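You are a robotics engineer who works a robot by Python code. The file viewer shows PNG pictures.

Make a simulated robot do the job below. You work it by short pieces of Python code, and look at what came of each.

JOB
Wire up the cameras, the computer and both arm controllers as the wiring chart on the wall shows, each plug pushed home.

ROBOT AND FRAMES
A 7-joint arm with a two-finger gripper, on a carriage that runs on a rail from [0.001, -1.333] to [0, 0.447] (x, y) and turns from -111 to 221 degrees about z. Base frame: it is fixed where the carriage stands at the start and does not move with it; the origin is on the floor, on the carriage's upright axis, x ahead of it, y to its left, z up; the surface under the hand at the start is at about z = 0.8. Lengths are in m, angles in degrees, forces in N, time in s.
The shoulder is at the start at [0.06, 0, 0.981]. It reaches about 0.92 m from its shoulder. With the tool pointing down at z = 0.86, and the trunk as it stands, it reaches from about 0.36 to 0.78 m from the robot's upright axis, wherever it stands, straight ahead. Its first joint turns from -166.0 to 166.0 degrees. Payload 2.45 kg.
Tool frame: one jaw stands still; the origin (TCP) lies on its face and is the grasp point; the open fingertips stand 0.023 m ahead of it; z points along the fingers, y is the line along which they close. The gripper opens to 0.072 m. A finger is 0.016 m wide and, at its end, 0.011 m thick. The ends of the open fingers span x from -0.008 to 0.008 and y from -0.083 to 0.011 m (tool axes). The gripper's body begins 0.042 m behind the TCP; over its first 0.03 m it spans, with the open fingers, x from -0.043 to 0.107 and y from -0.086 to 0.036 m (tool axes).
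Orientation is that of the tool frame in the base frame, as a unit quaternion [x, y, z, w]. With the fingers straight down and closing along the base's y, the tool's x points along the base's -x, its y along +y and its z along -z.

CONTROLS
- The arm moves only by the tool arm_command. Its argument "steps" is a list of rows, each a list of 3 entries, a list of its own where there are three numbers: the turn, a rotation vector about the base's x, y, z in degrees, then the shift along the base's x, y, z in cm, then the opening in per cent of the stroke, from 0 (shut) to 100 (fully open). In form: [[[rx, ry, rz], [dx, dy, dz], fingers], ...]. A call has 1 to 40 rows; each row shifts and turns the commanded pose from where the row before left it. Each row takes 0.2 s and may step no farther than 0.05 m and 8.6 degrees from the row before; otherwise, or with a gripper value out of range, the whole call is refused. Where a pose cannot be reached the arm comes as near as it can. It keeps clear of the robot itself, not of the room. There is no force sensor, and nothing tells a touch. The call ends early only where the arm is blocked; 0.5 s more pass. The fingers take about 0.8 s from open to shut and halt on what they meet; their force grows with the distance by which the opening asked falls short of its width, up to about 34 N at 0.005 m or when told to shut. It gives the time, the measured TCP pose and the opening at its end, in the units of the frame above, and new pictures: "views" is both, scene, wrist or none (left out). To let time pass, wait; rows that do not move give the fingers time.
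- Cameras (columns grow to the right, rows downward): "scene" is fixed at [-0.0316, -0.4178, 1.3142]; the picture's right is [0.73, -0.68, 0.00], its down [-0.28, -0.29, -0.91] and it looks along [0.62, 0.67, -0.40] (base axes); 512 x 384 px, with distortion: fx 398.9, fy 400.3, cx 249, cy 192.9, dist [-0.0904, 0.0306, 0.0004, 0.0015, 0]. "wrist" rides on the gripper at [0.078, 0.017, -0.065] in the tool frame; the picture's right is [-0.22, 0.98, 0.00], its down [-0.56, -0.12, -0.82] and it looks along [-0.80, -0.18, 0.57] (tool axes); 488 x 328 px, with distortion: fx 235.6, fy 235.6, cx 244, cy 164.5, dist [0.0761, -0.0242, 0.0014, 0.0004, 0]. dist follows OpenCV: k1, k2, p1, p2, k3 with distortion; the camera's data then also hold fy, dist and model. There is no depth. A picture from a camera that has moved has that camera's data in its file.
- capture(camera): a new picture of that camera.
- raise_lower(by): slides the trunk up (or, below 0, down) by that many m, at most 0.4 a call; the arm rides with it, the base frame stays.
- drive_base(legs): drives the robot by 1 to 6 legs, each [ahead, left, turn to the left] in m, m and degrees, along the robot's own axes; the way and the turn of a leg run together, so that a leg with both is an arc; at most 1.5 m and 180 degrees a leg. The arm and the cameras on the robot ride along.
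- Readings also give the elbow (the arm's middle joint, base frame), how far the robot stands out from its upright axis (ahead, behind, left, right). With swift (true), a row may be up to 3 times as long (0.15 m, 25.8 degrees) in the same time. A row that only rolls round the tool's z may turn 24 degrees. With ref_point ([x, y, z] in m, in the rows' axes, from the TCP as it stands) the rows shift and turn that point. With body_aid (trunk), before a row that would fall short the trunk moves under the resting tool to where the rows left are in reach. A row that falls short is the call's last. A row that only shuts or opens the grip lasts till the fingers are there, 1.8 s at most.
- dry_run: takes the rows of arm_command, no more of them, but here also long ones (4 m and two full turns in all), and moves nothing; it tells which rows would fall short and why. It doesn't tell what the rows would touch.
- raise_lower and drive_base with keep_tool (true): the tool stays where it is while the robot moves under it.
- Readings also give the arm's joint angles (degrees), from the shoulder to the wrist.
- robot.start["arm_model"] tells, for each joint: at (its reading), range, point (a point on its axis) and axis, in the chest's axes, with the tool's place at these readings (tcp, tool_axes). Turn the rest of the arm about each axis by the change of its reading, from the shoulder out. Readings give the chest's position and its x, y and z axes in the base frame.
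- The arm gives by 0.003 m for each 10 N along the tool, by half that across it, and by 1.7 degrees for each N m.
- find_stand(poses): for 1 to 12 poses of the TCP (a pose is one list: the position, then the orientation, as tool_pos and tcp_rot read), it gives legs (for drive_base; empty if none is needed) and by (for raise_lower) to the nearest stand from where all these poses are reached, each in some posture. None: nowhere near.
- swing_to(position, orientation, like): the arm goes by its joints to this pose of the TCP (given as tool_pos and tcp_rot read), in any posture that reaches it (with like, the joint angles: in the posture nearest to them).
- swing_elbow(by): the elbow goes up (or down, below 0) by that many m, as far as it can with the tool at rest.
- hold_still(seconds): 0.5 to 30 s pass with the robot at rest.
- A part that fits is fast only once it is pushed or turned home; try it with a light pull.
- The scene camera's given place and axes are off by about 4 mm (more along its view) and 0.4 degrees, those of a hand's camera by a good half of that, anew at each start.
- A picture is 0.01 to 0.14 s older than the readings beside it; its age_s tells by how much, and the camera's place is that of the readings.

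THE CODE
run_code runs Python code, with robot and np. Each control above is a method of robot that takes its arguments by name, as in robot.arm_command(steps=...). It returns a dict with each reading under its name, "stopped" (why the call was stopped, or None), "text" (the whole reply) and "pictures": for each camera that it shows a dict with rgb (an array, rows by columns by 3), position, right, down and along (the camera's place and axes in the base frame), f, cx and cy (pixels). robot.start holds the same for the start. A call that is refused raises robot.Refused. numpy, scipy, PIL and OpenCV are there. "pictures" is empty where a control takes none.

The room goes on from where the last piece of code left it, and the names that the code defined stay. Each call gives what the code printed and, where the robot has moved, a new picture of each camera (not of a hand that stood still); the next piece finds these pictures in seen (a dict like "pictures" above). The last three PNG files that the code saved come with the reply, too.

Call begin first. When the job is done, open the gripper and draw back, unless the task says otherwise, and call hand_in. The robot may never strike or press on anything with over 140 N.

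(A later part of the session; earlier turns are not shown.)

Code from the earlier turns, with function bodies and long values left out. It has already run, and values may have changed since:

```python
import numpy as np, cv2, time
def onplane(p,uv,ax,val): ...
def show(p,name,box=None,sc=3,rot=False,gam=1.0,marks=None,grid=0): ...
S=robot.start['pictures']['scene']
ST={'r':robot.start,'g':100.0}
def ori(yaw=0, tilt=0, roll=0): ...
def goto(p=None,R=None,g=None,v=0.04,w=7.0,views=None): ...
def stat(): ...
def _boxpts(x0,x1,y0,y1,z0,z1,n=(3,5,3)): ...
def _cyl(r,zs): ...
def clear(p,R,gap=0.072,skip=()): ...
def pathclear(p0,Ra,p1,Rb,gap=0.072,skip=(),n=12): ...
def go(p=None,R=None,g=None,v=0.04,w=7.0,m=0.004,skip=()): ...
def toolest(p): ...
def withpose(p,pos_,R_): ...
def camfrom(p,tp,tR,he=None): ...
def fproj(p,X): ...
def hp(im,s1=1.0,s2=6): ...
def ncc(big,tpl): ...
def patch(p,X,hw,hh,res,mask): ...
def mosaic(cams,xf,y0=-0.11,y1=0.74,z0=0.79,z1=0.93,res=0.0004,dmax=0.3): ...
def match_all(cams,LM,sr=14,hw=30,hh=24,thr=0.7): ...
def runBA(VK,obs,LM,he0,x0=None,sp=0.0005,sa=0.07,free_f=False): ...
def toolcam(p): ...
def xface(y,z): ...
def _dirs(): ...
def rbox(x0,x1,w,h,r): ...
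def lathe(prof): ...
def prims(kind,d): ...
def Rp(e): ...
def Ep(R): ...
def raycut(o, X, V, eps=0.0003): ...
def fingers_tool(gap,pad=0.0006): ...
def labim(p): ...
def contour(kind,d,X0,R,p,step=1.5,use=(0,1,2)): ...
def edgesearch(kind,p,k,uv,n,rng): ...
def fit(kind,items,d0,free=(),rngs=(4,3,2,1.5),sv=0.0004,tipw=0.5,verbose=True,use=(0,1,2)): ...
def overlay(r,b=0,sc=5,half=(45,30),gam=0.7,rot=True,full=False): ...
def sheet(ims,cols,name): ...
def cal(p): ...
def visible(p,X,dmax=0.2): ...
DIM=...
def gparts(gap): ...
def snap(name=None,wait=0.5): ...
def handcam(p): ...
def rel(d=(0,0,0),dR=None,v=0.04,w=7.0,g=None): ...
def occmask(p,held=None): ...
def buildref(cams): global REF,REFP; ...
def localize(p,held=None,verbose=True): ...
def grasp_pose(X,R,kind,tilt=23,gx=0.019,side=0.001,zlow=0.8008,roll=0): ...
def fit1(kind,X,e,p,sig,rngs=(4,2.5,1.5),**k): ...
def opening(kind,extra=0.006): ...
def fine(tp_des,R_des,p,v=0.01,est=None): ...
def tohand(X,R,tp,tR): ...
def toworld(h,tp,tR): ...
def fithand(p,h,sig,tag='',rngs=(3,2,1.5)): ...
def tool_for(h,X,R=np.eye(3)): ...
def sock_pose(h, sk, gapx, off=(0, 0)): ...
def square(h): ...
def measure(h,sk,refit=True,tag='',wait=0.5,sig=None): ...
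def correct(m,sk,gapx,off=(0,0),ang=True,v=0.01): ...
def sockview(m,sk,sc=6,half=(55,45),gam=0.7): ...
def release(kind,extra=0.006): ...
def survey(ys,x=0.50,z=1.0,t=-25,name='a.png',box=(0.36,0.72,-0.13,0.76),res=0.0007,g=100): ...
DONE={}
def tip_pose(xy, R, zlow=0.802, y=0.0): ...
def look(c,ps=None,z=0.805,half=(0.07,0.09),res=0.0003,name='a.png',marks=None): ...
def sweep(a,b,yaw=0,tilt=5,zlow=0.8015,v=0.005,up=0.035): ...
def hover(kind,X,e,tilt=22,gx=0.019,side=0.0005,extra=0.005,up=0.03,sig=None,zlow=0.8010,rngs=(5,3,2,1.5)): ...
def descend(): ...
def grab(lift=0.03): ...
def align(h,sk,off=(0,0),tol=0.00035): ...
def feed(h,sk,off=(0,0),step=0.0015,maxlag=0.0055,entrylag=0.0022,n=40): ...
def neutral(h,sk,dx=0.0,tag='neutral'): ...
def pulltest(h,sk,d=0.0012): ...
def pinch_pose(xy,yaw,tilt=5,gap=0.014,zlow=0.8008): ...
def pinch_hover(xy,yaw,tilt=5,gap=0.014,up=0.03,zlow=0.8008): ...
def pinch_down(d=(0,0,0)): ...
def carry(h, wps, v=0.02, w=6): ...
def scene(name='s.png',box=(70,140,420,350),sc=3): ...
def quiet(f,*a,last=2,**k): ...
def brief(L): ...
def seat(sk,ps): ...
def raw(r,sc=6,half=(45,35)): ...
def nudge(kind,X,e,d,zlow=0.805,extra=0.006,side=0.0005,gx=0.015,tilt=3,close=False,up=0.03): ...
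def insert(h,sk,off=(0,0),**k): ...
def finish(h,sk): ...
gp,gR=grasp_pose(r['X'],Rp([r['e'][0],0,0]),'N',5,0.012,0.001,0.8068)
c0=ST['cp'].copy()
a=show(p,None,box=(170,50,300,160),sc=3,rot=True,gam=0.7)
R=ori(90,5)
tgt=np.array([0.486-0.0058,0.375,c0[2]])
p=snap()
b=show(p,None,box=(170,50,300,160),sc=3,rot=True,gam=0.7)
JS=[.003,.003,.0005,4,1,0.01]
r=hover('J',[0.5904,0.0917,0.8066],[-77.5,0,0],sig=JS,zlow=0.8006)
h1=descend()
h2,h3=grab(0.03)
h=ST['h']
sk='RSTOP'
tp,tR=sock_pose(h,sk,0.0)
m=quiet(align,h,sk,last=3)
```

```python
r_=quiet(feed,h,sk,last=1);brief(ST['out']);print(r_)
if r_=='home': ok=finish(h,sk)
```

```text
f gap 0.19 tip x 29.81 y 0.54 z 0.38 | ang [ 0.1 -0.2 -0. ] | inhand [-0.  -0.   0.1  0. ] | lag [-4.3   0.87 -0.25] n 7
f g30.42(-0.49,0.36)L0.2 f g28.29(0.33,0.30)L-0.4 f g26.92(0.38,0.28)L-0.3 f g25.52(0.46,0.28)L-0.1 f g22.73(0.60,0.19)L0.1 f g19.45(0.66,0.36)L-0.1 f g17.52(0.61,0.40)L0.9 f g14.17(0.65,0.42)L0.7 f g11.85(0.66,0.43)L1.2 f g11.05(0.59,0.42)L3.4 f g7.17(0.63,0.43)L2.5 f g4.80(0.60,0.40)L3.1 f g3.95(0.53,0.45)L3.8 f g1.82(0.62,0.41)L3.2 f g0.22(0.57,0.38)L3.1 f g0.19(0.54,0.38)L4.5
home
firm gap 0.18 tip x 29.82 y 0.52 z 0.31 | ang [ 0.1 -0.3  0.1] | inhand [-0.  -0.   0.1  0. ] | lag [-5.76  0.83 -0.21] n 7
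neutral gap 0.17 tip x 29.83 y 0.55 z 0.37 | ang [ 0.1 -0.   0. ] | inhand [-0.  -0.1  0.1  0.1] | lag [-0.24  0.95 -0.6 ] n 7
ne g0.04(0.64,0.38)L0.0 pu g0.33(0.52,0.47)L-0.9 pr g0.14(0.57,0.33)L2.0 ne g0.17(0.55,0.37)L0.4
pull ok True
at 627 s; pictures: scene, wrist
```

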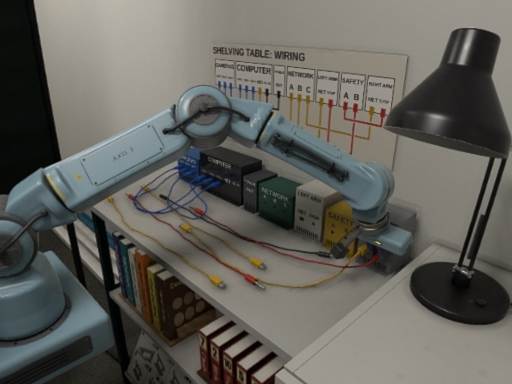

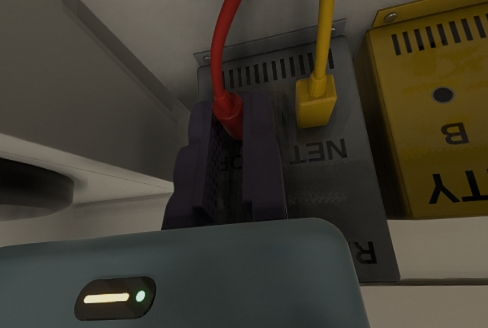

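```python
release('J');DONE[sk]='R1R'
go([0.55,0.0,0.97],ori(0,-10),g=100)
survey([0.02,0.16,0.31,0.45],x=0.48,z=0.95,res=0.0006,box=(0.38,0.70,-0.10,0.58));
```

```text
at 637 s; pictures: scene, wrist, a.png
```

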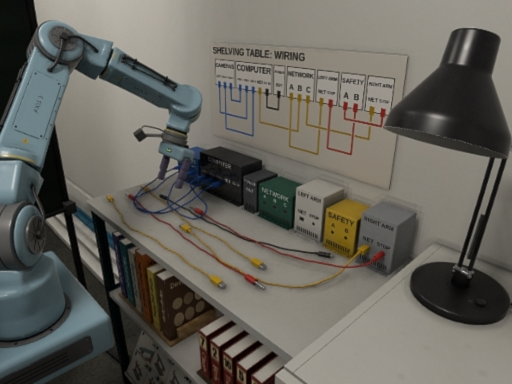

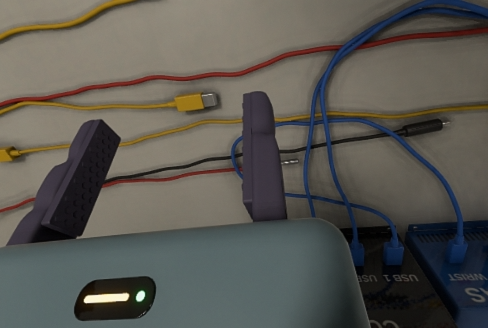

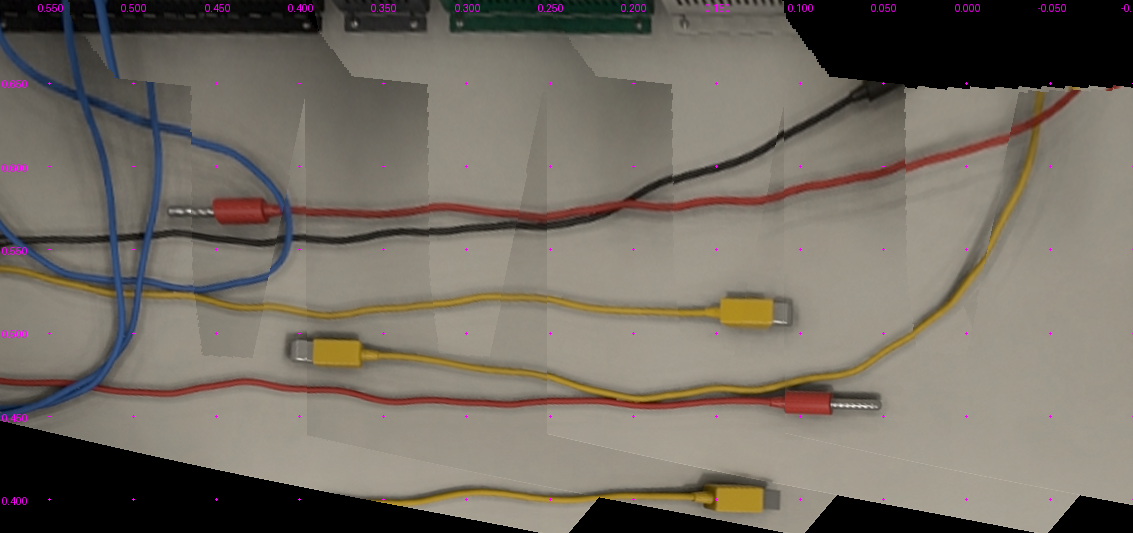

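```python
p=pinch_hover((0.5760,0.373),-90,tilt=6,gap=0.012,up=0.025)
look((0.57,0.37),half=(0.03,0.04),res=0.00015,marks=[np.array([0.572,0.373])],z=0.802);print(p['gap'],(toolest(p)[0]-ST['cp'])*1e3)
```

```text
0.0121 [-0.2964  2.1014 -0.7641]
at 642 s; pictures: scene, wrist, a.png
```

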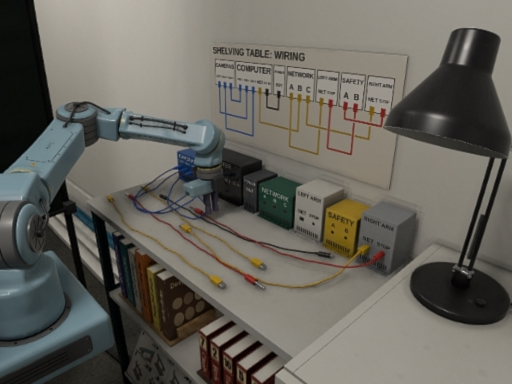

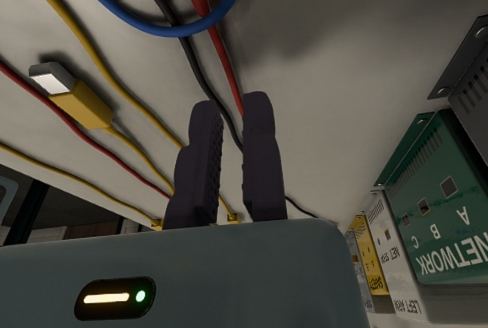

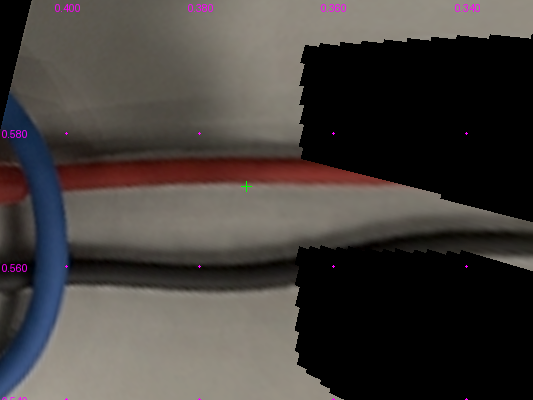

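```python
p=pinch_down((0.0027,-0.001,0.0003))
a=show(p,None,box=(170,20,300,130),sc=3,rot=True,gam=0.7)
assert 0.0015<p['gap']<0.004
c0=ST['cp'].copy()
go(c0+[0.0,-0.01,0.003],v=0.005,m=-0.001);go(c0+[0.005,-0.085,0.004],v=0.006,m=0)
go(c0+[0.015,-0.12,0.025],ori(-97,6),v=0.008);go(c0+[0.02,-0.13,0.006],ori(-97,6),v=0.006)
goto(g=17);rel([0.003,0,0]);rel([0,0,0.05],v=0.012)
go([0.52,0.27,0.97],ori(0,-20),g=100)
I=survey([0.28,0.12],x=0.50,z=0.95,res=0.0006,box=(0.42,0.70,-0.05,0.45),name=None);sheet([I,a],2,'a.png')
```

```text
pinch gap 0.003
at 660 s; pictures: scene, wrist, a.png
```

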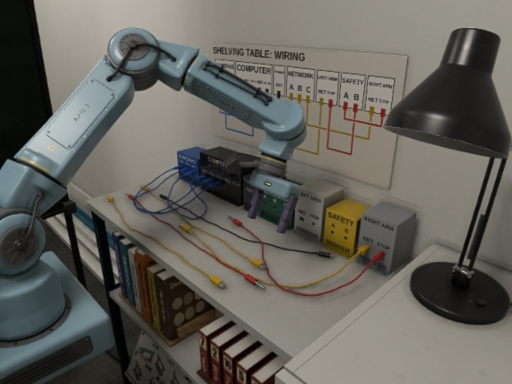

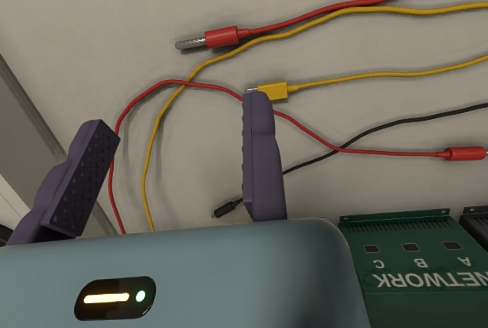

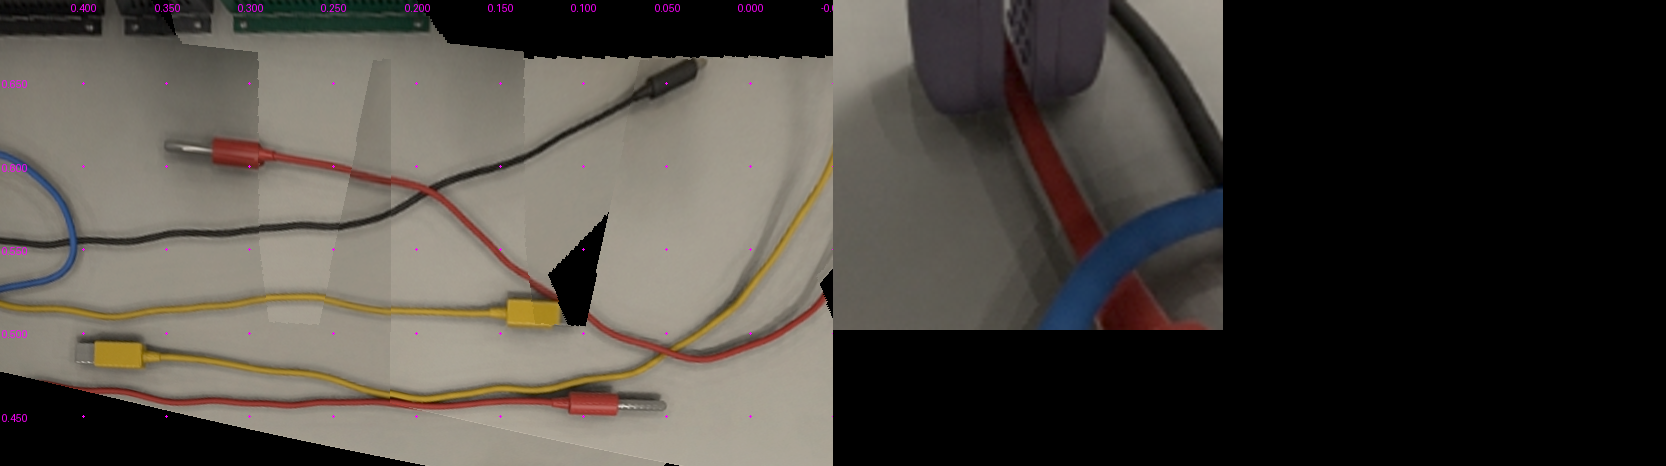

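```python
r=hover('J',[0.6095,0.322,0.8066],[84,0,0],sig=JS,zlow=0.8006,rngs=(8,5,3,1.5))
a=overlay(r,sc=4,half=(45,45));a.save('a.png')
assert abs(r['dx'][:2]).max()<4
h1=descend();assert abs(h1['dx'][:3]).max()<2
h2,h3=grab(0.03);h=ST['h']
sheet([a]+[overlay(q,sc=4,half=(45,45)) for q in (h1,h3)],3,'a.png')
```

```text
J n 102 rms 0.40 
  plug [0.6086 0.3221 0.807 ] [83.7  0.6  0. ] dx [ 0.   0.9  0.4 -0.3  0.6  0. ] clear (0.0102, 'body', 'pow')
  down err [1.8 0.8 0.9]
  hand open X [ 15.96  -6.54 -26.87] e [  0.02 -21.29   0.06] dx [-0.94 -0.25 -0.57  0.13  0.12  0.01] gap 0.0179
  hand closed X [ 16.06  -5.56 -26.62] e [ -0.01 -21.21  -0.  ] dx [ 0.01  0.24  0.27 -0.01  0.08  0.  ] gap 0.0126
  hand lifted X [ 16.08  -5.42 -26.51] e [ -0.03 -21.33  -0.01] dx [-0.03  0.15  0.12 -0.03 -0.11  0.  ] gap 0.0126
at 671 s; pictures: scene, wrist, a.png
```

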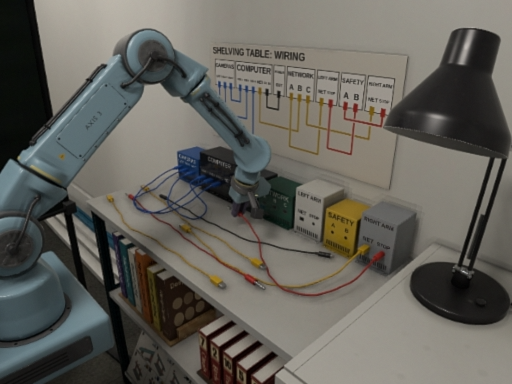

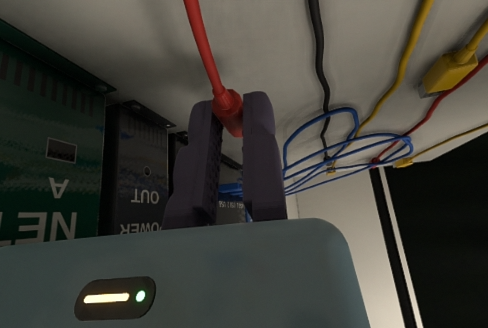

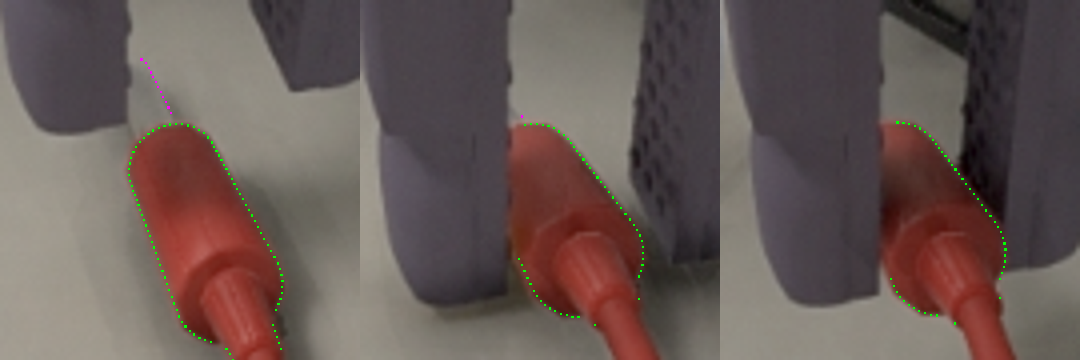

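```python
sk='SA'
tp,tR=sock_pose(h,sk,0.0);print(clear(tp,tR,0.02)[:3])
carry(h,[(0.59,0.29,0.90,70),(0.61,0.18,0.94,25),(0.62,0.04,0.94,0),(0.63,-0.01,0.92,0),(0.635,0.055,0.87,0),(0.648,0.061,0.847,0)],v=0.015,w=5)
ok=insert(h,sk)
sheet([ST['ia'],scene(None,sc=2,box=(160,180,420,350))],2,'a.png')
```

```text
[(0.0008, 'motor', 'la'), (0.0088, 'finger', 'saf'), (0.0152, 'motor', 'ra')]
a gap 30.75 tip x -0.75 y 0.34 z -0.19 | ang [-0.1 -0.1  0.2] | inhand [-0.  -0.2  0.  -0. ] | lag [0.56 1.86 0.  ] n 24
f gap -0.18 tip x 30.18 y -0.46 z 0.50 | ang [-0.  -0.4  0.2] | inhand [ 0.  -0.1  0.2  0. ] | lag [-4.46  1.54  0.38] n 22
f g29.36(0.29,0.77)L-0.9 f g28.64(-0.46,0.70)L-0.1 f g27.21(-0.39,0.64)L-0.0 f g25.71(-0.30,0.68)L0.0 f g22.85(-0.21,0.69)L0.2 f g20.18(-0.38,0.79)L0.6 f g17.74(-0.45,0.74)L1.0 f g15.01(-0.46,0.69)L1.3 f g11.98(-0.39,0.74)L1.3 f g10.46(-0.42,0.75)L2.7 f g7.81(-0.38,0.71)L3.1 f g4.40(-0.42,0.62)L2.6 f g3.04(-0.41,0.56)L2.8 f g1.53(-0.44,0.56)L2.8 f g-0.07(-0.45,0.54)L2.7 f g-0.18(-0.46,0.50)L4.1
=> home
firm gap -0.20 tip x 30.20 y -0.47 z 0.44 | ang [ 0.  -0.7  0.3] | inhand [ 0.  -0.1  0.2  0. ] | lag [-5.84  1.46  0.57] n 22
neutral gap -0.20 tip x 30.20 y -0.42 z 0.55 | ang [ 0.1 -0.3  0.2] | inhand [ 0.  -0.1  0.2  0. ] | lag [-0.81  1.77  0.17] n 22
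ne g-0.20(-0.44,0.57)L0.2 pu g-0.19(-0.40,0.60)L-1.0 pr g-0.18(-0.43,0.55)L2.2 ne g-0.20(-0.42,0.55)L0.4
pull ok True
at 708 s; pictures: scene, wrist, a.png
```

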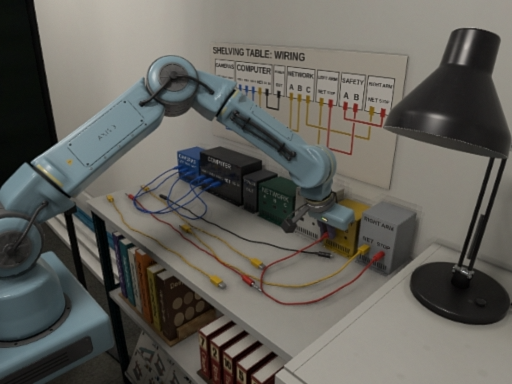

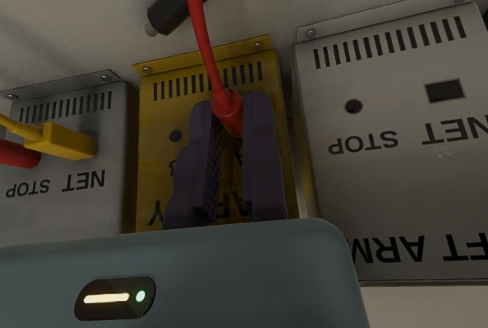

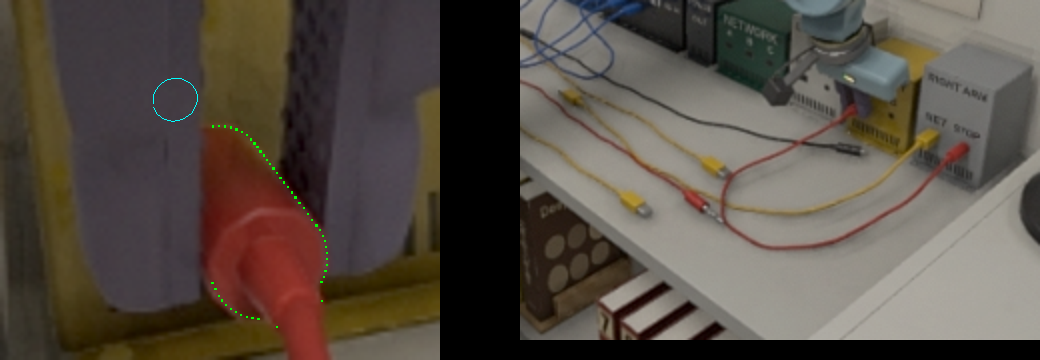

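```python
release('J');DONE[sk]='R1L'
go([0.52,0.04,0.96],ori(0,-20),g=100)
survey([0.02,0.15,0.30],x=0.45,z=0.93,res=0.0005,box=(0.38,0.62,-0.08,0.43));
```

```text
at 717 s; pictures: scene, wrist, a.png
```

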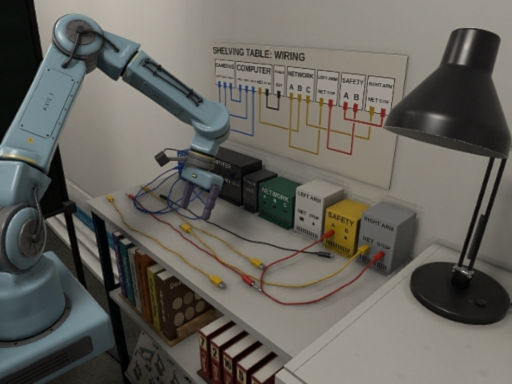

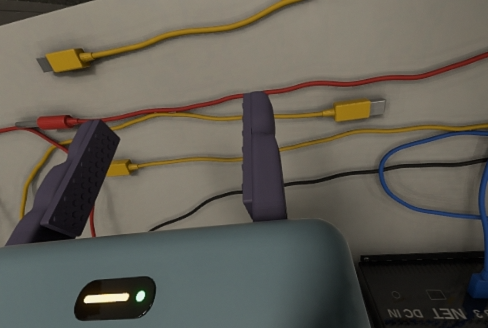

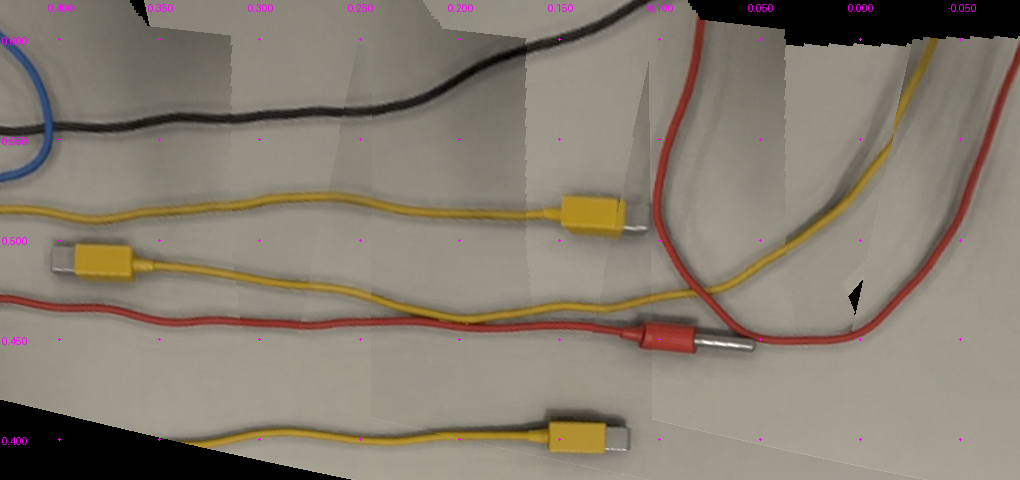

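```python
nudge('J',[0.4495,0.082,0.8066],[-95,0,0],[-0.013,0,0],zlow=0.805,side=0.001,extra=0.008)
go(ST['cp']+[0,0.0,0.01]);
r=hover('J',[0.440,0.082,0.8066],[-96,0,0],tilt=22,sig=[.004,.004,.0005,6,1,0.01],zlow=0.8006,rngs=(9,6,4,2.5,1.5))
overlay(r,sc=4,half=(80,55)).save('a.png')
```

```text
J n 100 rms 0.69 
  plug [0.4382 0.0803 0.8074] [-98.2   0.3   0. ] dx [ 1.9 -1.6  0.8 -2.2  0.3  0. ] clear (0.0349, 'cam', 'shelf')
at 729 s; pictures: scene, wrist, a.png
```

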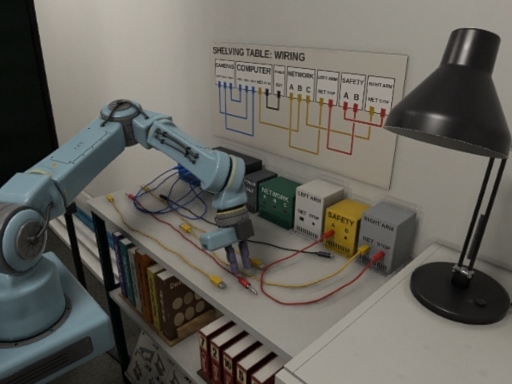

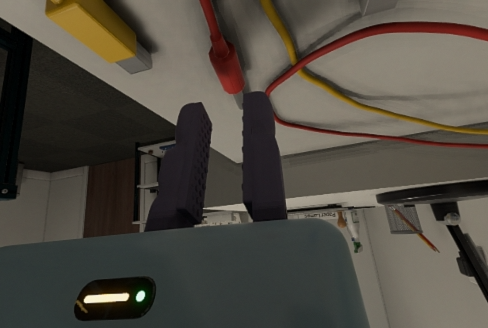

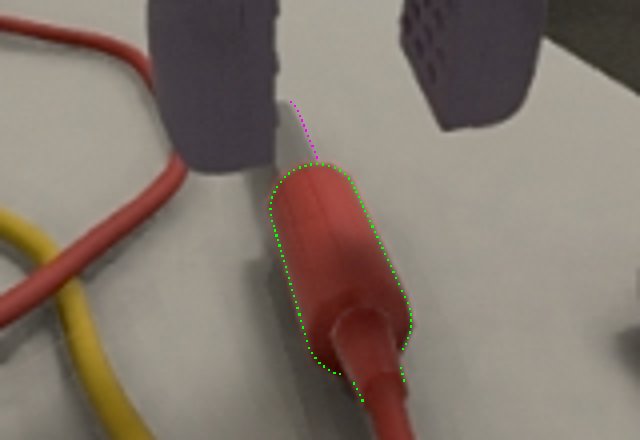

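```python
ST['hv'][2]['gx']=0.020
h1=descend();assert abs(h1['dx'][:3]).max()<2
h2,h3=grab(0.03);h=ST['h'];sk='SB'
a=overlay(h3,sc=4,half=(45,45))
carry(h,[(0.435,0.02,0.86,-93),(0.43,-0.07,0.88,-90)],v=0.012)
b=scene(None,sc=2,box=(90,160,400,340))
carry(h,[(0.42,-0.07,1.06,-90)],v=0.012)
c=scene(None,sc=2,box=(90,160,400,340));stat()
sheet([b,c,a],3,'a.png')
```

```text
down err [ 0.3 -0.3 -0.5]
  hand open X [ 17.77  -7.82 -26.37] e [  0.39 -21.59   0.16] dx [-0.63 -0.54 -0.58  0.43  0.03  0.  ] gap 0.0185
  hand closed X [ 17.81  -5.74 -26.22] e [  0.03 -21.81   0.01] dx [-0.02  0.06  0.16  0.03 -0.22  0.  ] gap 0.0126
  hand lifted X [ 17.79  -5.6  -26.08] e [  0.01 -21.81   0.  ] dx [-0.06  0.14  0.12  0.01 -0.    0.  ] gap 0.0126
t 742.0 cmd [ 0.4256 -0.0438  1.0776] y/t/r [-90.   21.8   0. ] dev [-1.7  3.7  0.8] [ 0.4 -0.1 -0.2] gap 0.0126 q [-15.3, 53.3, -97.6, 100.9, 29.0, 80.6, -20.6] chest [0.299 0.98 ]
at 742 s; pictures: scene, wrist, a.png
```

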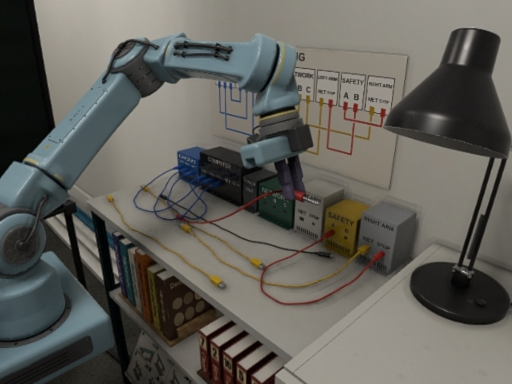

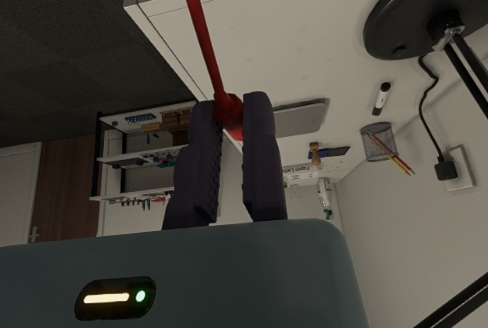

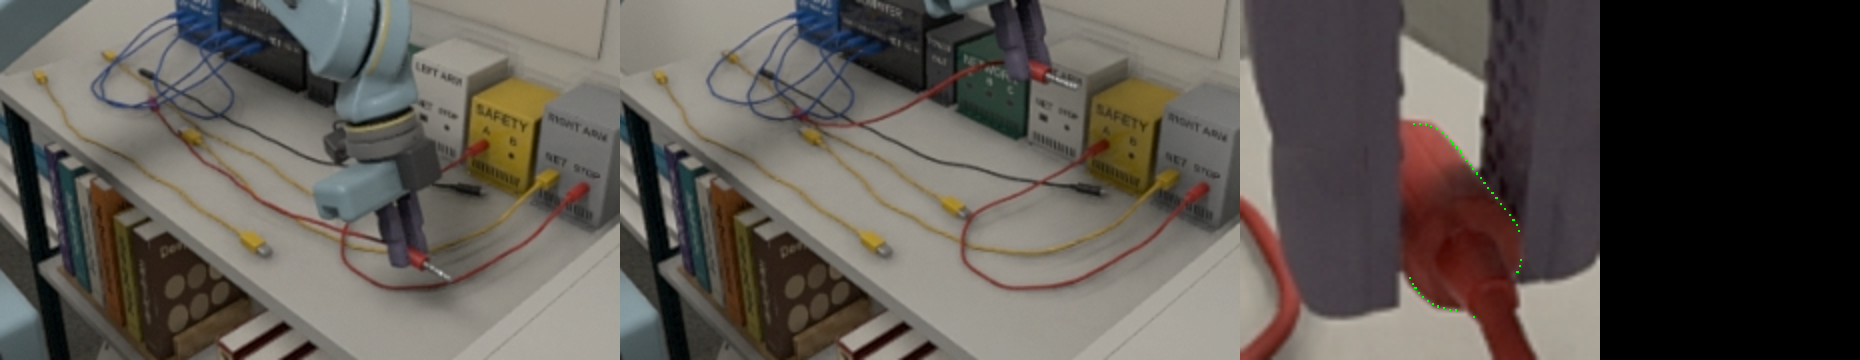

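```python
a=scene(None,sc=5,box=(120,170,230,250))
carry(h,[(0.39,-0.07,1.13,-90)],v=0.008)
b=scene(None,sc=5,box=(120,170,230,250));stat()
sheet([a,b],2,'a.png')
```

```text
t 744.5 cmd [ 0.3956 -0.0438  1.1476] y/t/r [-90.   21.8   0. ] dev [-1.3  2.2  0.4] [ 0.4 -0.2 -0.2] gap 0.0126 q [-15.8, 46.8, -102.1, 96.0, 19.3, 87.1, -22.0] chest [0.299 0.98 ]
at 745 s; pictures: scene, wrist, a.png
```

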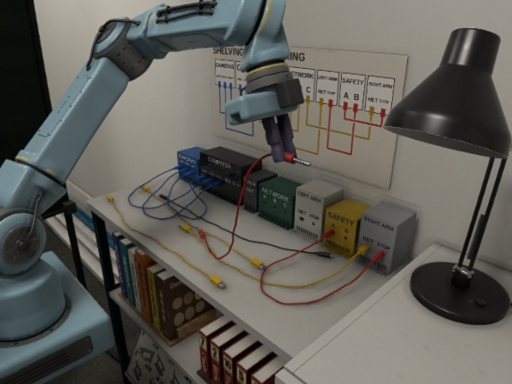

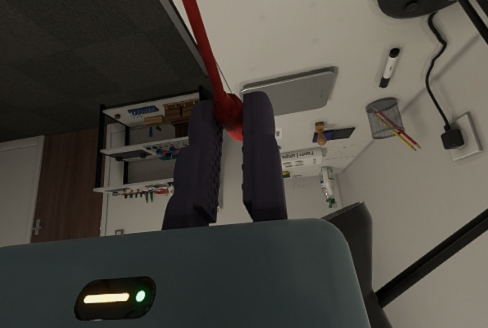

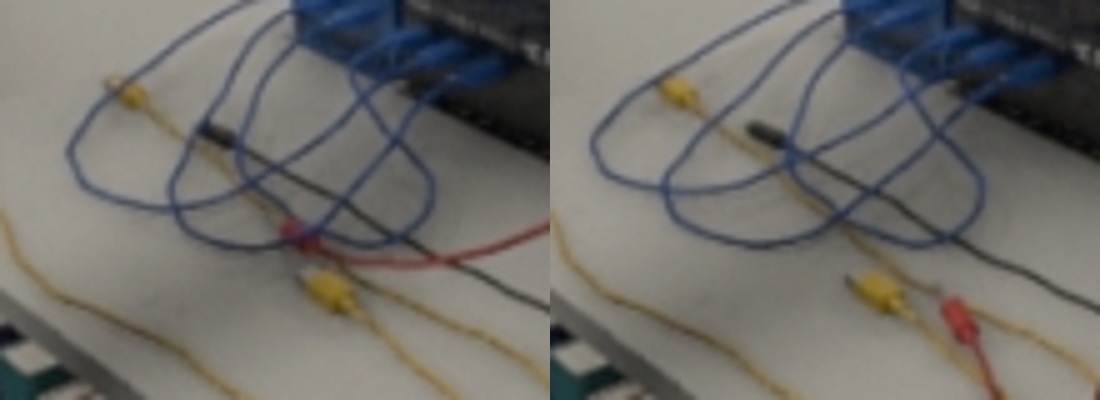

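```python
print(onplane(S,(202,234),2,0.806))
tp,tR=sock_pose(h,sk,0.0);print(clear(tp,tR,0.02)[:2])
carry(h,[(0.45,-0.04,1.05,-80),(0.55,0.0,0.96,-35),(0.625,0.022,0.90,0),(0.648,0.0226,0.847,0)],v=0.015,w=5)
ok=insert(h,sk)
sheet([ST['ia'],scene(None,sc=2,box=(130,180,420,350))],2,'a.png')
```

```text
[0.4889 0.3157 0.806 ]
[(0.0031, 'motor', 'ra'), (0.0101, 'finger', 'saf')]
a gap 32.20 tip x -2.20 y -0.18 z 0.05 | ang [-0.1 -0.1 -0. ] | inhand [-0.   0.   0.1 -0. ] | lag [0.34 0.78 1.62] n 17
f gap -0.74 tip x 30.74 y -0.33 z -0.17 | ang [-0.1 -0.4 -0. ] | inhand [ 0.  -0.1  0.2  0.1] | lag [-4.16  0.58  2.04] n 15
f g30.03(-0.10,0.08)L-0.6 f g28.59(-0.07,-0.95)L-0.5 f g26.85(0.17,-0.79)L-0.7 f g25.40(0.02,-0.44)L-0.7 f g23.02(0.05,-0.33)L-0.0 f g20.72(-0.06,-0.37)L0.7 f g17.51(-0.14,-0.14)L0.5 f g15.17(-0.18,-0.10)L1.2 f g12.73(-0.19,-0.07)L1.7 f g10.52(-0.22,-0.07)L2.4 f g8.03(-0.21,-0.06)L2.9 f g4.34(-0.28,-0.08)L2.2 f g2.28(-0.31,-0.09)L1.7 f g1.03(-0.33,-0.07)L2.0 f g0.68(-0.34,-0.07)L3.1 f g-0.71(-0.31,-0.08)L3.2 f g-0.74(-0.33,-0.17)L4.6
=> home
firm gap -0.73 tip x 30.73 y -0.41 z -0.28 | ang [-0.1 -0.5  0. ] | inhand [ 0.  -0.1  0.2  0.1] | lag [-5.58  0.55  2.13] n 15
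neutral gap -0.74 tip x 30.74 y -0.40 z -0.13 | ang [-0.1 -0.1  0. ] | inhand [ 0.  -0.1  0.2  0.1] | lag [0.02 0.94 1.42] n 15
ne g-0.74(-0.39,-0.13)L0.1 pu g-0.74(-0.37,-0.09)L-1.0 pr g-0.74(-0.38,-0.20)L2.1 ne g-0.74(-0.40,-0.13)L0.5
pull ok True
at 779 s; pictures: scene, wrist, a.png
```

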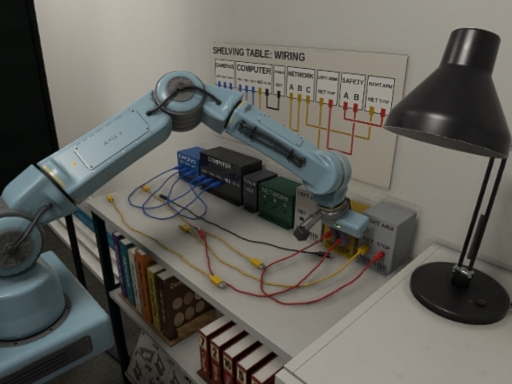

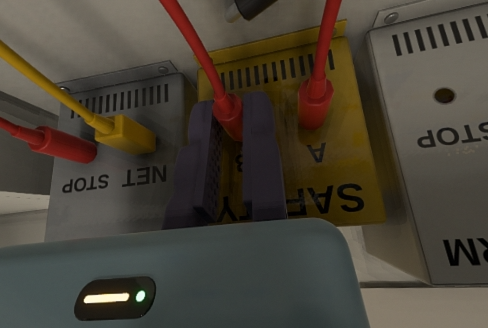

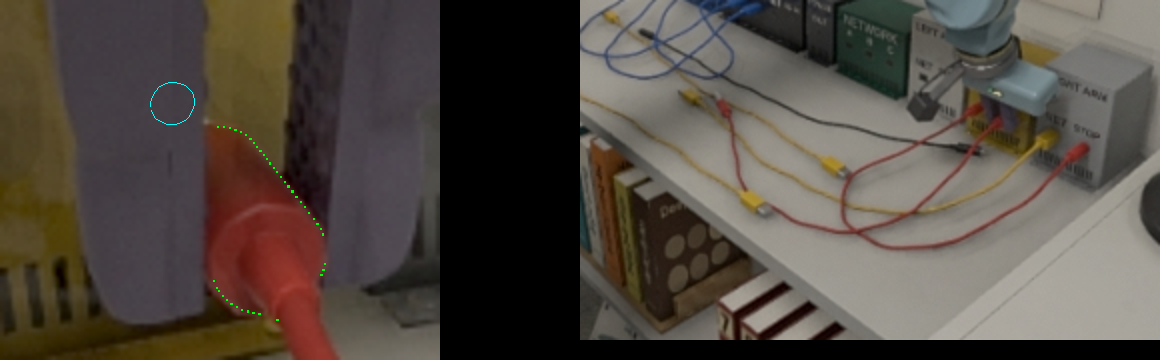

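```python
release('J');DONE[sk]='R2R'
go([0.52,0.04,0.96],ori(0,-20),g=100)
survey([0.06,0.22,0.38],x=0.45,z=0.93,res=0.0005,box=(0.37,0.62,-0.0,0.52));
```

```text
at 788 s; pictures: scene, wrist, a.png
```

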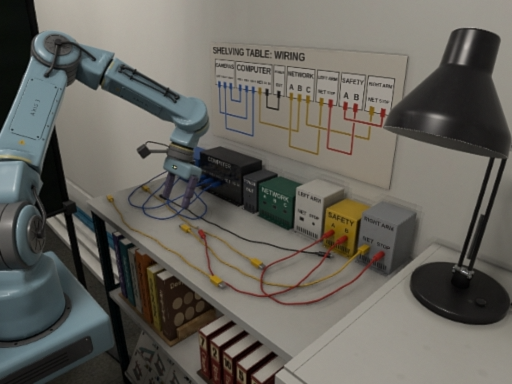

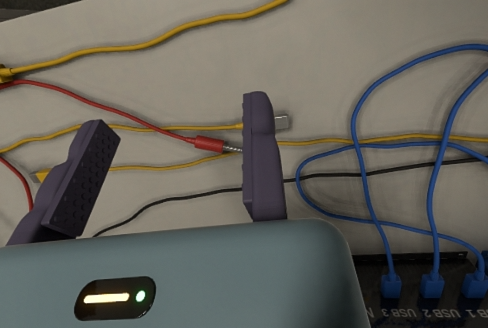

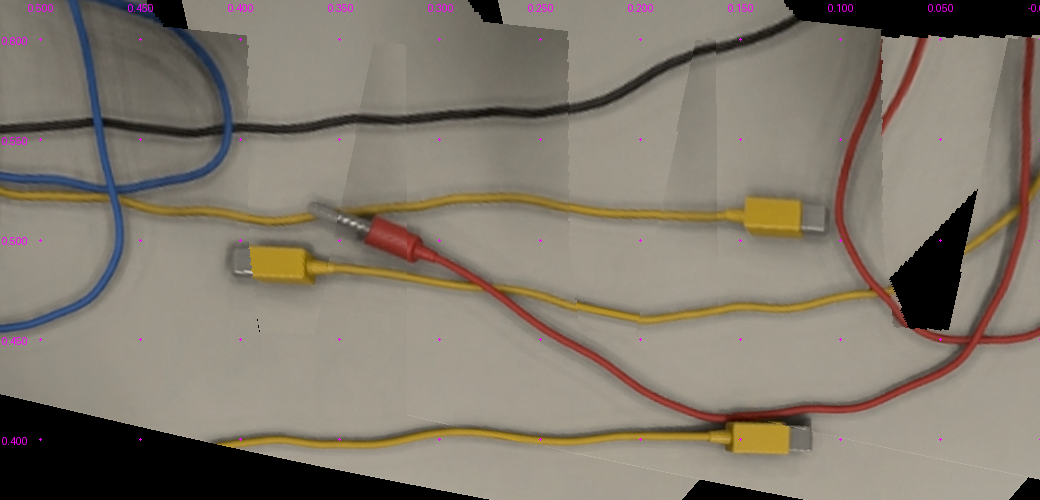

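```python
lib21=r'''
def relocate(r,tgt,yaw,zlow=0.805,gx=0.014,tilt=3,lift=0.03,extra=0.006,via=()):
    kind=r['kind'];d=DIM[kind];R_=Rp([r['e'][0],0,0])
    gp,gR=grasp_pose(r['X'],R_,kind,tilt,gx,0.001,zlow)
    go(gp+[0,0,0.015],gR,g=opening(kind,extra),v=0.015);p=snap()
    fine(gp,gR,p,v=0.005);goto(g=0);p=snap();print('  gap',p['gap'])
    a=show(p,None,box=(170,50,300,160),sc=3,rot=True,gam=0.7)
    if not d[1]-0.003<p['gap']<d[1]+0.001: a.save('a.png');raise RuntimeError('bad grip')
    z=ST['cp'][2];rel([0,0,lift],v=0.008)
    for (x,y,dz,a_) in via:
        g2,R2=grasp_pose(np.array([x,y,r['X'][2]]),Rp([a_,0,0]),kind,tilt,gx,-0.0015,zlow);g2[2]=z+dz;go(g2,R2,v=0.012)
    g2,R2=grasp_pose(np.array([tgt[0],tgt[1],r['X'][2]]),Rp([yaw,0,0]),kind,tilt,gx,-0.0015,zlow);g2[2]=z
    go(g2+[0,0,lift],R2,v=0.012);go(g2-[0,0,max(0,r['X'][2]-0.8-d[2]/2-0.0003)],R2,v=0.006,m=-0.001)
    goto(g=opening(kind,extra));rel(R2[:,1]*0.002);rel([0,0,0.03],v=0.012);return a
'''
open('lib21.py','w').write(lib21); exec(lib21)
r=hover('J',[0.505,0.335,0.807],[67,2,0],tilt=12,zlow=0.805,sig=[.004,.004,.0007,6,3,0.01],rngs=(9,6,4,2.5,1.5))
a=overlay(r,sc=3,half=(60,55));a.save('a.png')
assert abs(r['dx'][:2]).max()<5
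b=relocate(r,(0.44,0.345),85,zlow=0.8048)
r=hover('J',[0.44,0.345,0.8066],[85,0,0],tilt=24,gx=0.0195,sig=[.004,.004,.0005,6,1,0.01],zlow=0.8006,rngs=(9,6,4,2.5,1.5))
sheet([a,b,overlay(r,sc=3,half=(70,55))],3,'a.png')
```

```text
J n 98 rms 0.62 
  plug [0.5036 0.3367 0.8079] [68.1 -0.8 -0. ] dx [ 1.1  1.9  0.9  1.1 -2.8  0. ] clear (0.0597, 'cam', 'shelf')
  gap 0.0123
J n 107 rms 0.55 
  plug [0.4415 0.3486 0.8076] [85.5  0.6 -0. ] dx [ 3.7 -1.2  1.   0.5  0.6 -0. ] clear (0.0307, 'cam', 'shelf')
at 804 s; pictures: scene, wrist, a.png
```

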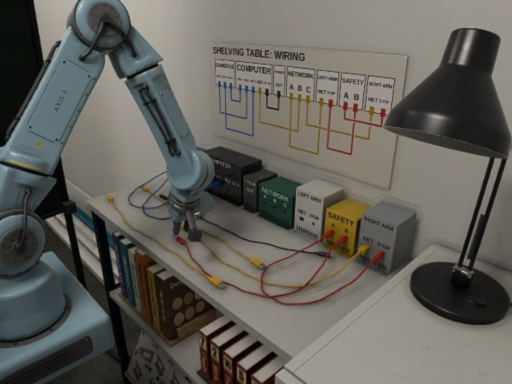

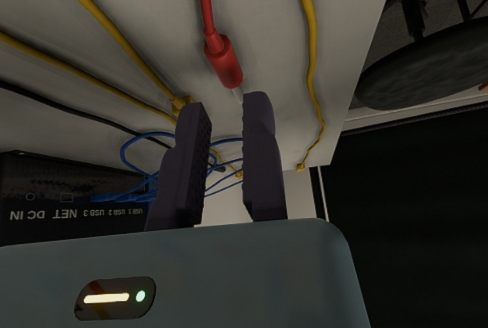

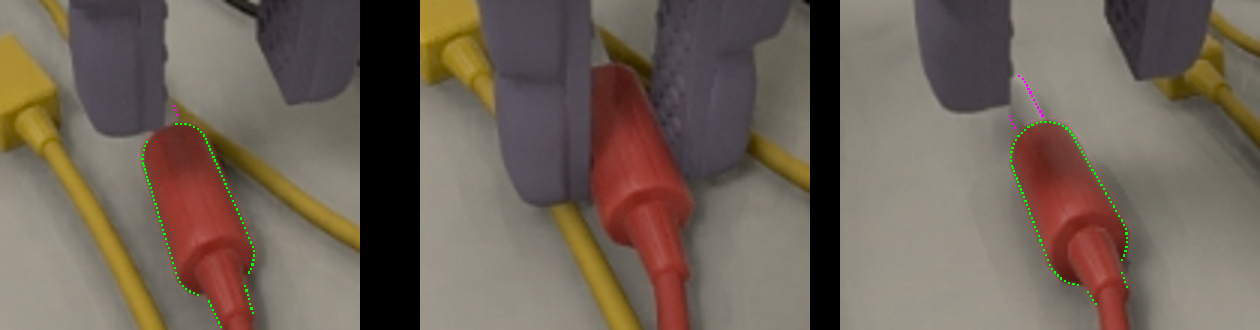

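```python
h1=descend();assert abs(h1['dx'][:3]).max()<2
h2,h3=grab(0.03);h=ST['h'];sk='LSTOP'
tp,tR=sock_pose(h,sk,0.0);print(clear(tp,tR,0.02)[:2])
carry(h,[(0.47,0.32,0.90,75),(0.56,0.20,0.95,30),(0.62,0.04,0.96,0),(0.63,-0.02,0.94,0),(0.635,0.06,0.90,0),(0.64,0.115,0.875,0),(0.648,0.1186,0.847,0)],v=0.015,w=5)
ok=insert(h,sk)
sheet([overlay(h3,sc=4,half=(45,45)),scene(None,sc=2,box=(160,180,420,350))],2,'a.png')
```

```text
down err [0.7 0.9 0.1]
  hand open X [ 16.51  -6.77 -26.87] e [ -0.1  -23.21   0.02] dx [-0.8   0.01 -0.47 -0.07  0.18 -0.  ] gap 0.0188
  hand closed X [ 16.69  -5.51 -26.42] e [ -0.03 -22.84  -0.01] dx [-0.02 -0.01  0.48 -0.03  0.37  0.  ] gap 0.0123
  hand lifted X [ 16.74  -5.46 -26.2 ] e [ -0.01 -22.79  -0.  ] dx [-0.03  0.04  0.22 -0.01  0.05  0.  ] gap 0.0123
[(0.0033, 'motor', 'la'), (0.0092, 'finger', 'la')]
a gap 31.78 tip x -1.78 y -0.16 z -0.28 | ang [-0.2  0.2 -0.1] | inhand [-0.1  0.  -0.1  0. ] | lag [ 0.68  1.13 -0.43] n 18
f gap -0.04 tip x 30.04 y -0.37 z 0.54 | ang [-0.3 -0.6  0.1] | inhand [-0.1 -0.1  0.1  0.1] | lag [-4.82  0.88  0.15] n 16
f g30.32(-0.17,0.66)L0.3 f g28.63(-0.21,-0.13)L0.2 f g27.37(-0.27,0.06)L0.4 f g25.62(-0.26,0.51)L0.2 f g22.82(-0.15,0.51)L0.4 f g19.60(-0.25,0.81)L0.2 f g18.00(-0.28,0.86)L1.5 f g14.64(-0.25,0.88)L1.2 f g12.15(-0.27,0.89)L1.6 f g10.95(-0.27,0.87)L3.4 f g9.90(-0.30,0.82)L5.3 f g5.27(-0.33,0.73)L3.7 f g4.77(-0.33,0.72)L4.6 f g3.02(-0.36,0.69)L4.4 f g1.20(-0.39,0.61)L4.0 f g-0.03(-0.36,0.58)L4.3 f g-0.04(-0.37,0.54)L5.8
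=> home
firm gap -0.07 tip x 30.07 y -0.39 z 0.53 | ang [-0.3 -0.6  0.1] | inhand [-0.1 -0.1  0.1  0.1] | lag [-6.29  0.87  0.15] n 16
neutral gap -0.08 tip x 30.08 y -0.35 z 0.64 | ang [-0.2 -0.3  0.1] | inhand [-0.1 -0.1  0.1  0.1] | lag [ 0.53  1.09 -0.1 ] n 17
ne g-0.06(-0.35,0.63)L0.1 pu g-0.06(-0.35,0.64)L-1.0 pr g-0.07(-0.34,0.64)L2.1 ne g-0.08(-0.35,0.64)L0.4
pull ok True
at 850 s; pictures: scene, wrist, a.png
```

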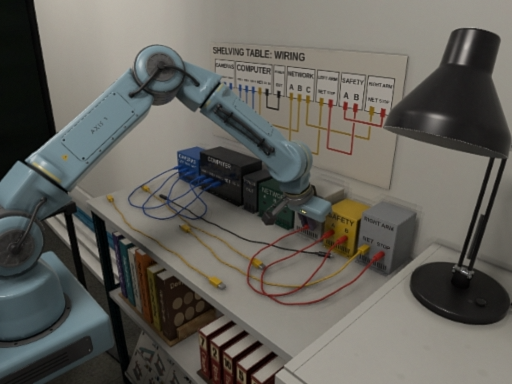

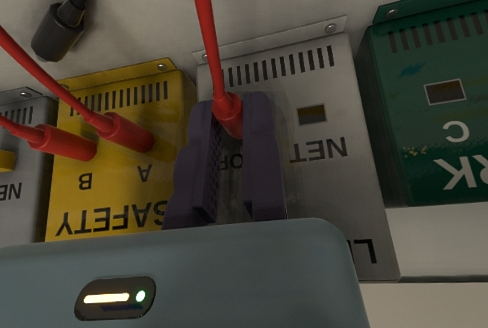

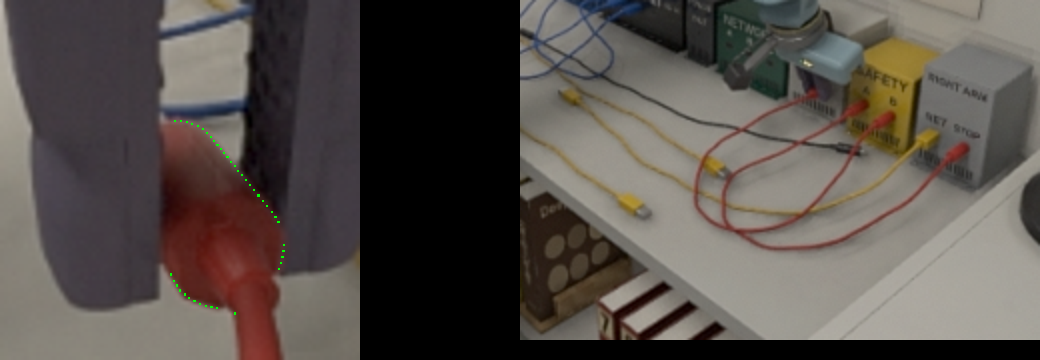

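```python
release('J');DONE[sk]='R2L'
go([0.54,0.06,0.97],ori(0,-20),g=100)
survey([0.06,0.22,0.38,0.55],x=0.47,z=0.96,res=0.0007,box=(0.37,0.70,-0.02,0.75));print(DONE)
```

```text
{'RNET': 'Y1R', 'WRIST': 'B1C', 'USB1': 'B1A', 'USB3': 'B2A', 'RIGHT': 'B2C', 'USB2': 'B3A', 'LEFT': 'B3C', 'RSTOP': 'R1R', 'SA': 'R1L', 'SB': 'R2R', 'LSTOP': 'R2L'}
at 860 s; pictures: scene, wrist, a.png
```

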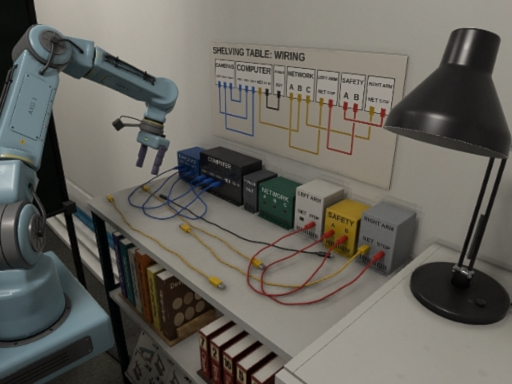

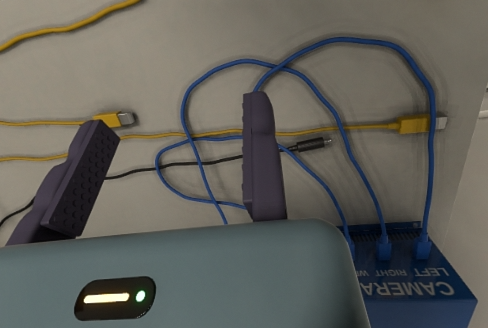

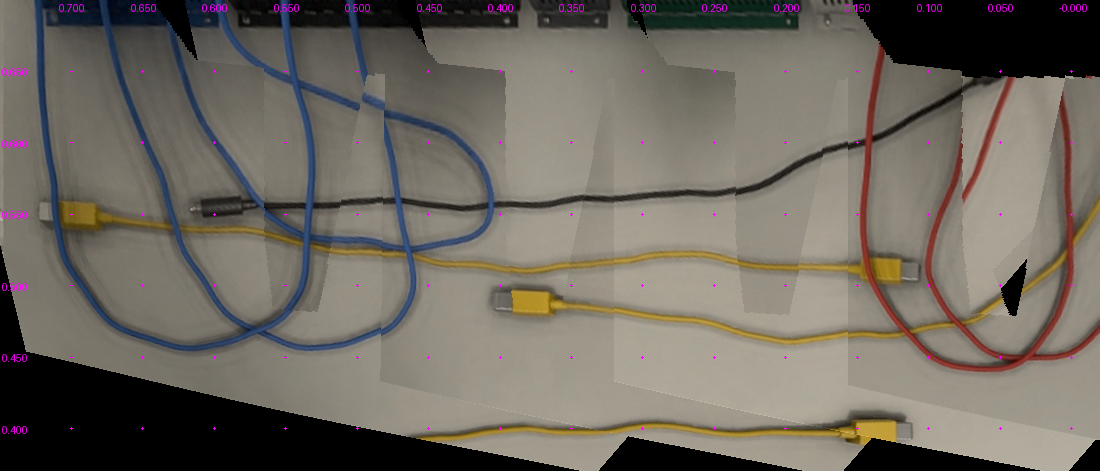

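```python
r=hover('N',[0.489,0.391,0.806],[86,0,0],tilt=12,zlow=0.805,sig=[.004,.004,.0005,6,1,2],rngs=(9,6,4,2.5,1.5))
a=overlay(r,sc=3,half=(60,55));a.save('a.png')
assert abs(r['dx'][:2]).max()<5
b=relocate(r,(0.434,0.305),90,zlow=0.8048,gx=0.015)
sheet([a,b,scene(None,sc=2,box=(140,185,400,350))],3,'a.png')
```

```text
N n 115 rms 0.54 
  plug [0.4871 0.3917 0.8058] [86.5 -0.1  0.1] dx [ 0.6  1.9 -0.2  0.5 -0.1  0.1] clear (0.0597, 'cam', 'shelf')
  gap 0.0134
at 877 s; pictures: scene, wrist, a.png
```

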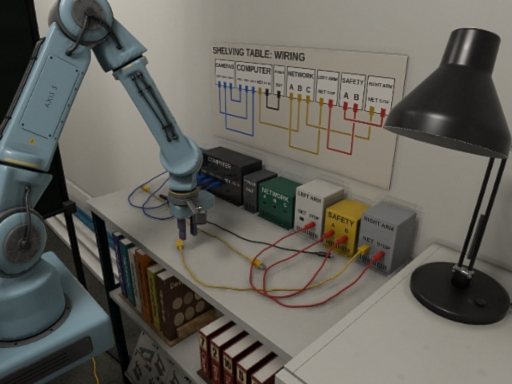

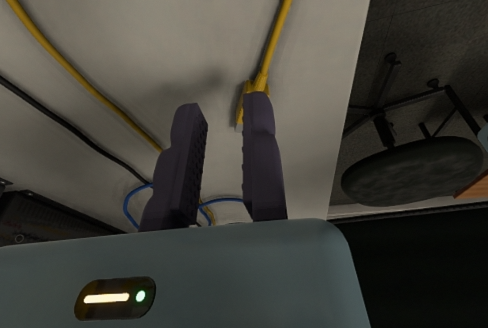

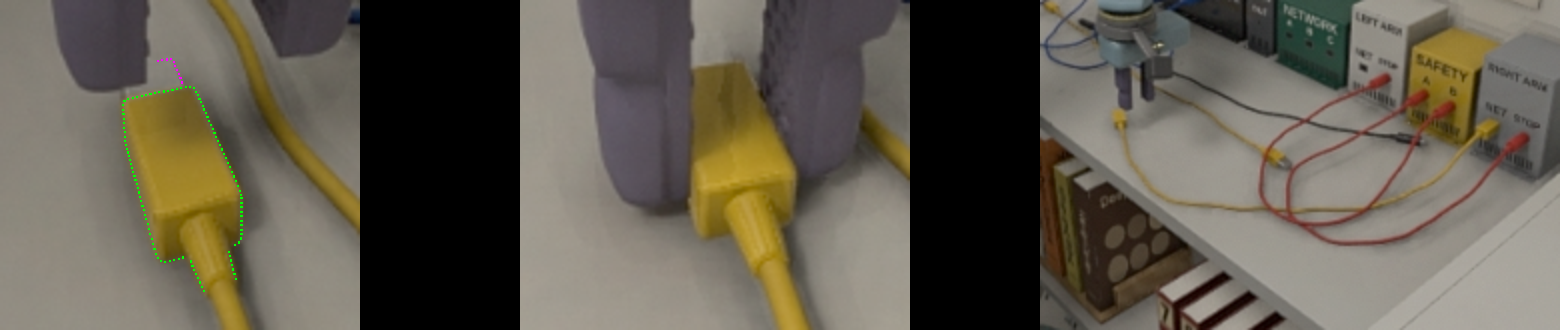

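```python
go([0.43,0.29,0.98],ori(45,0),g=100);go([0.40,0.25,0.98],ori(0,-35));p=snap('fl0');stat()
show(p,'a.png',sc=3,rot=True,gam=0.6,box=(0,0,488,240))
scene('b.png',box=(20,250,260,384),sc=4);
```

```text
t 881.5 cmd [0.4  0.25 0.98] y/t/r [ -0. -35.  -0.] dev [2.  2.6 0.6] [ 0.1  0.  -0.1] gap 0.0716 q [-38.4, 38.4, -63.1, 112.9, -12.8, 99.3, -67.0] chest [0.3  0.98]
at 881 s; pictures: scene, wrist, a.png, b.png
```

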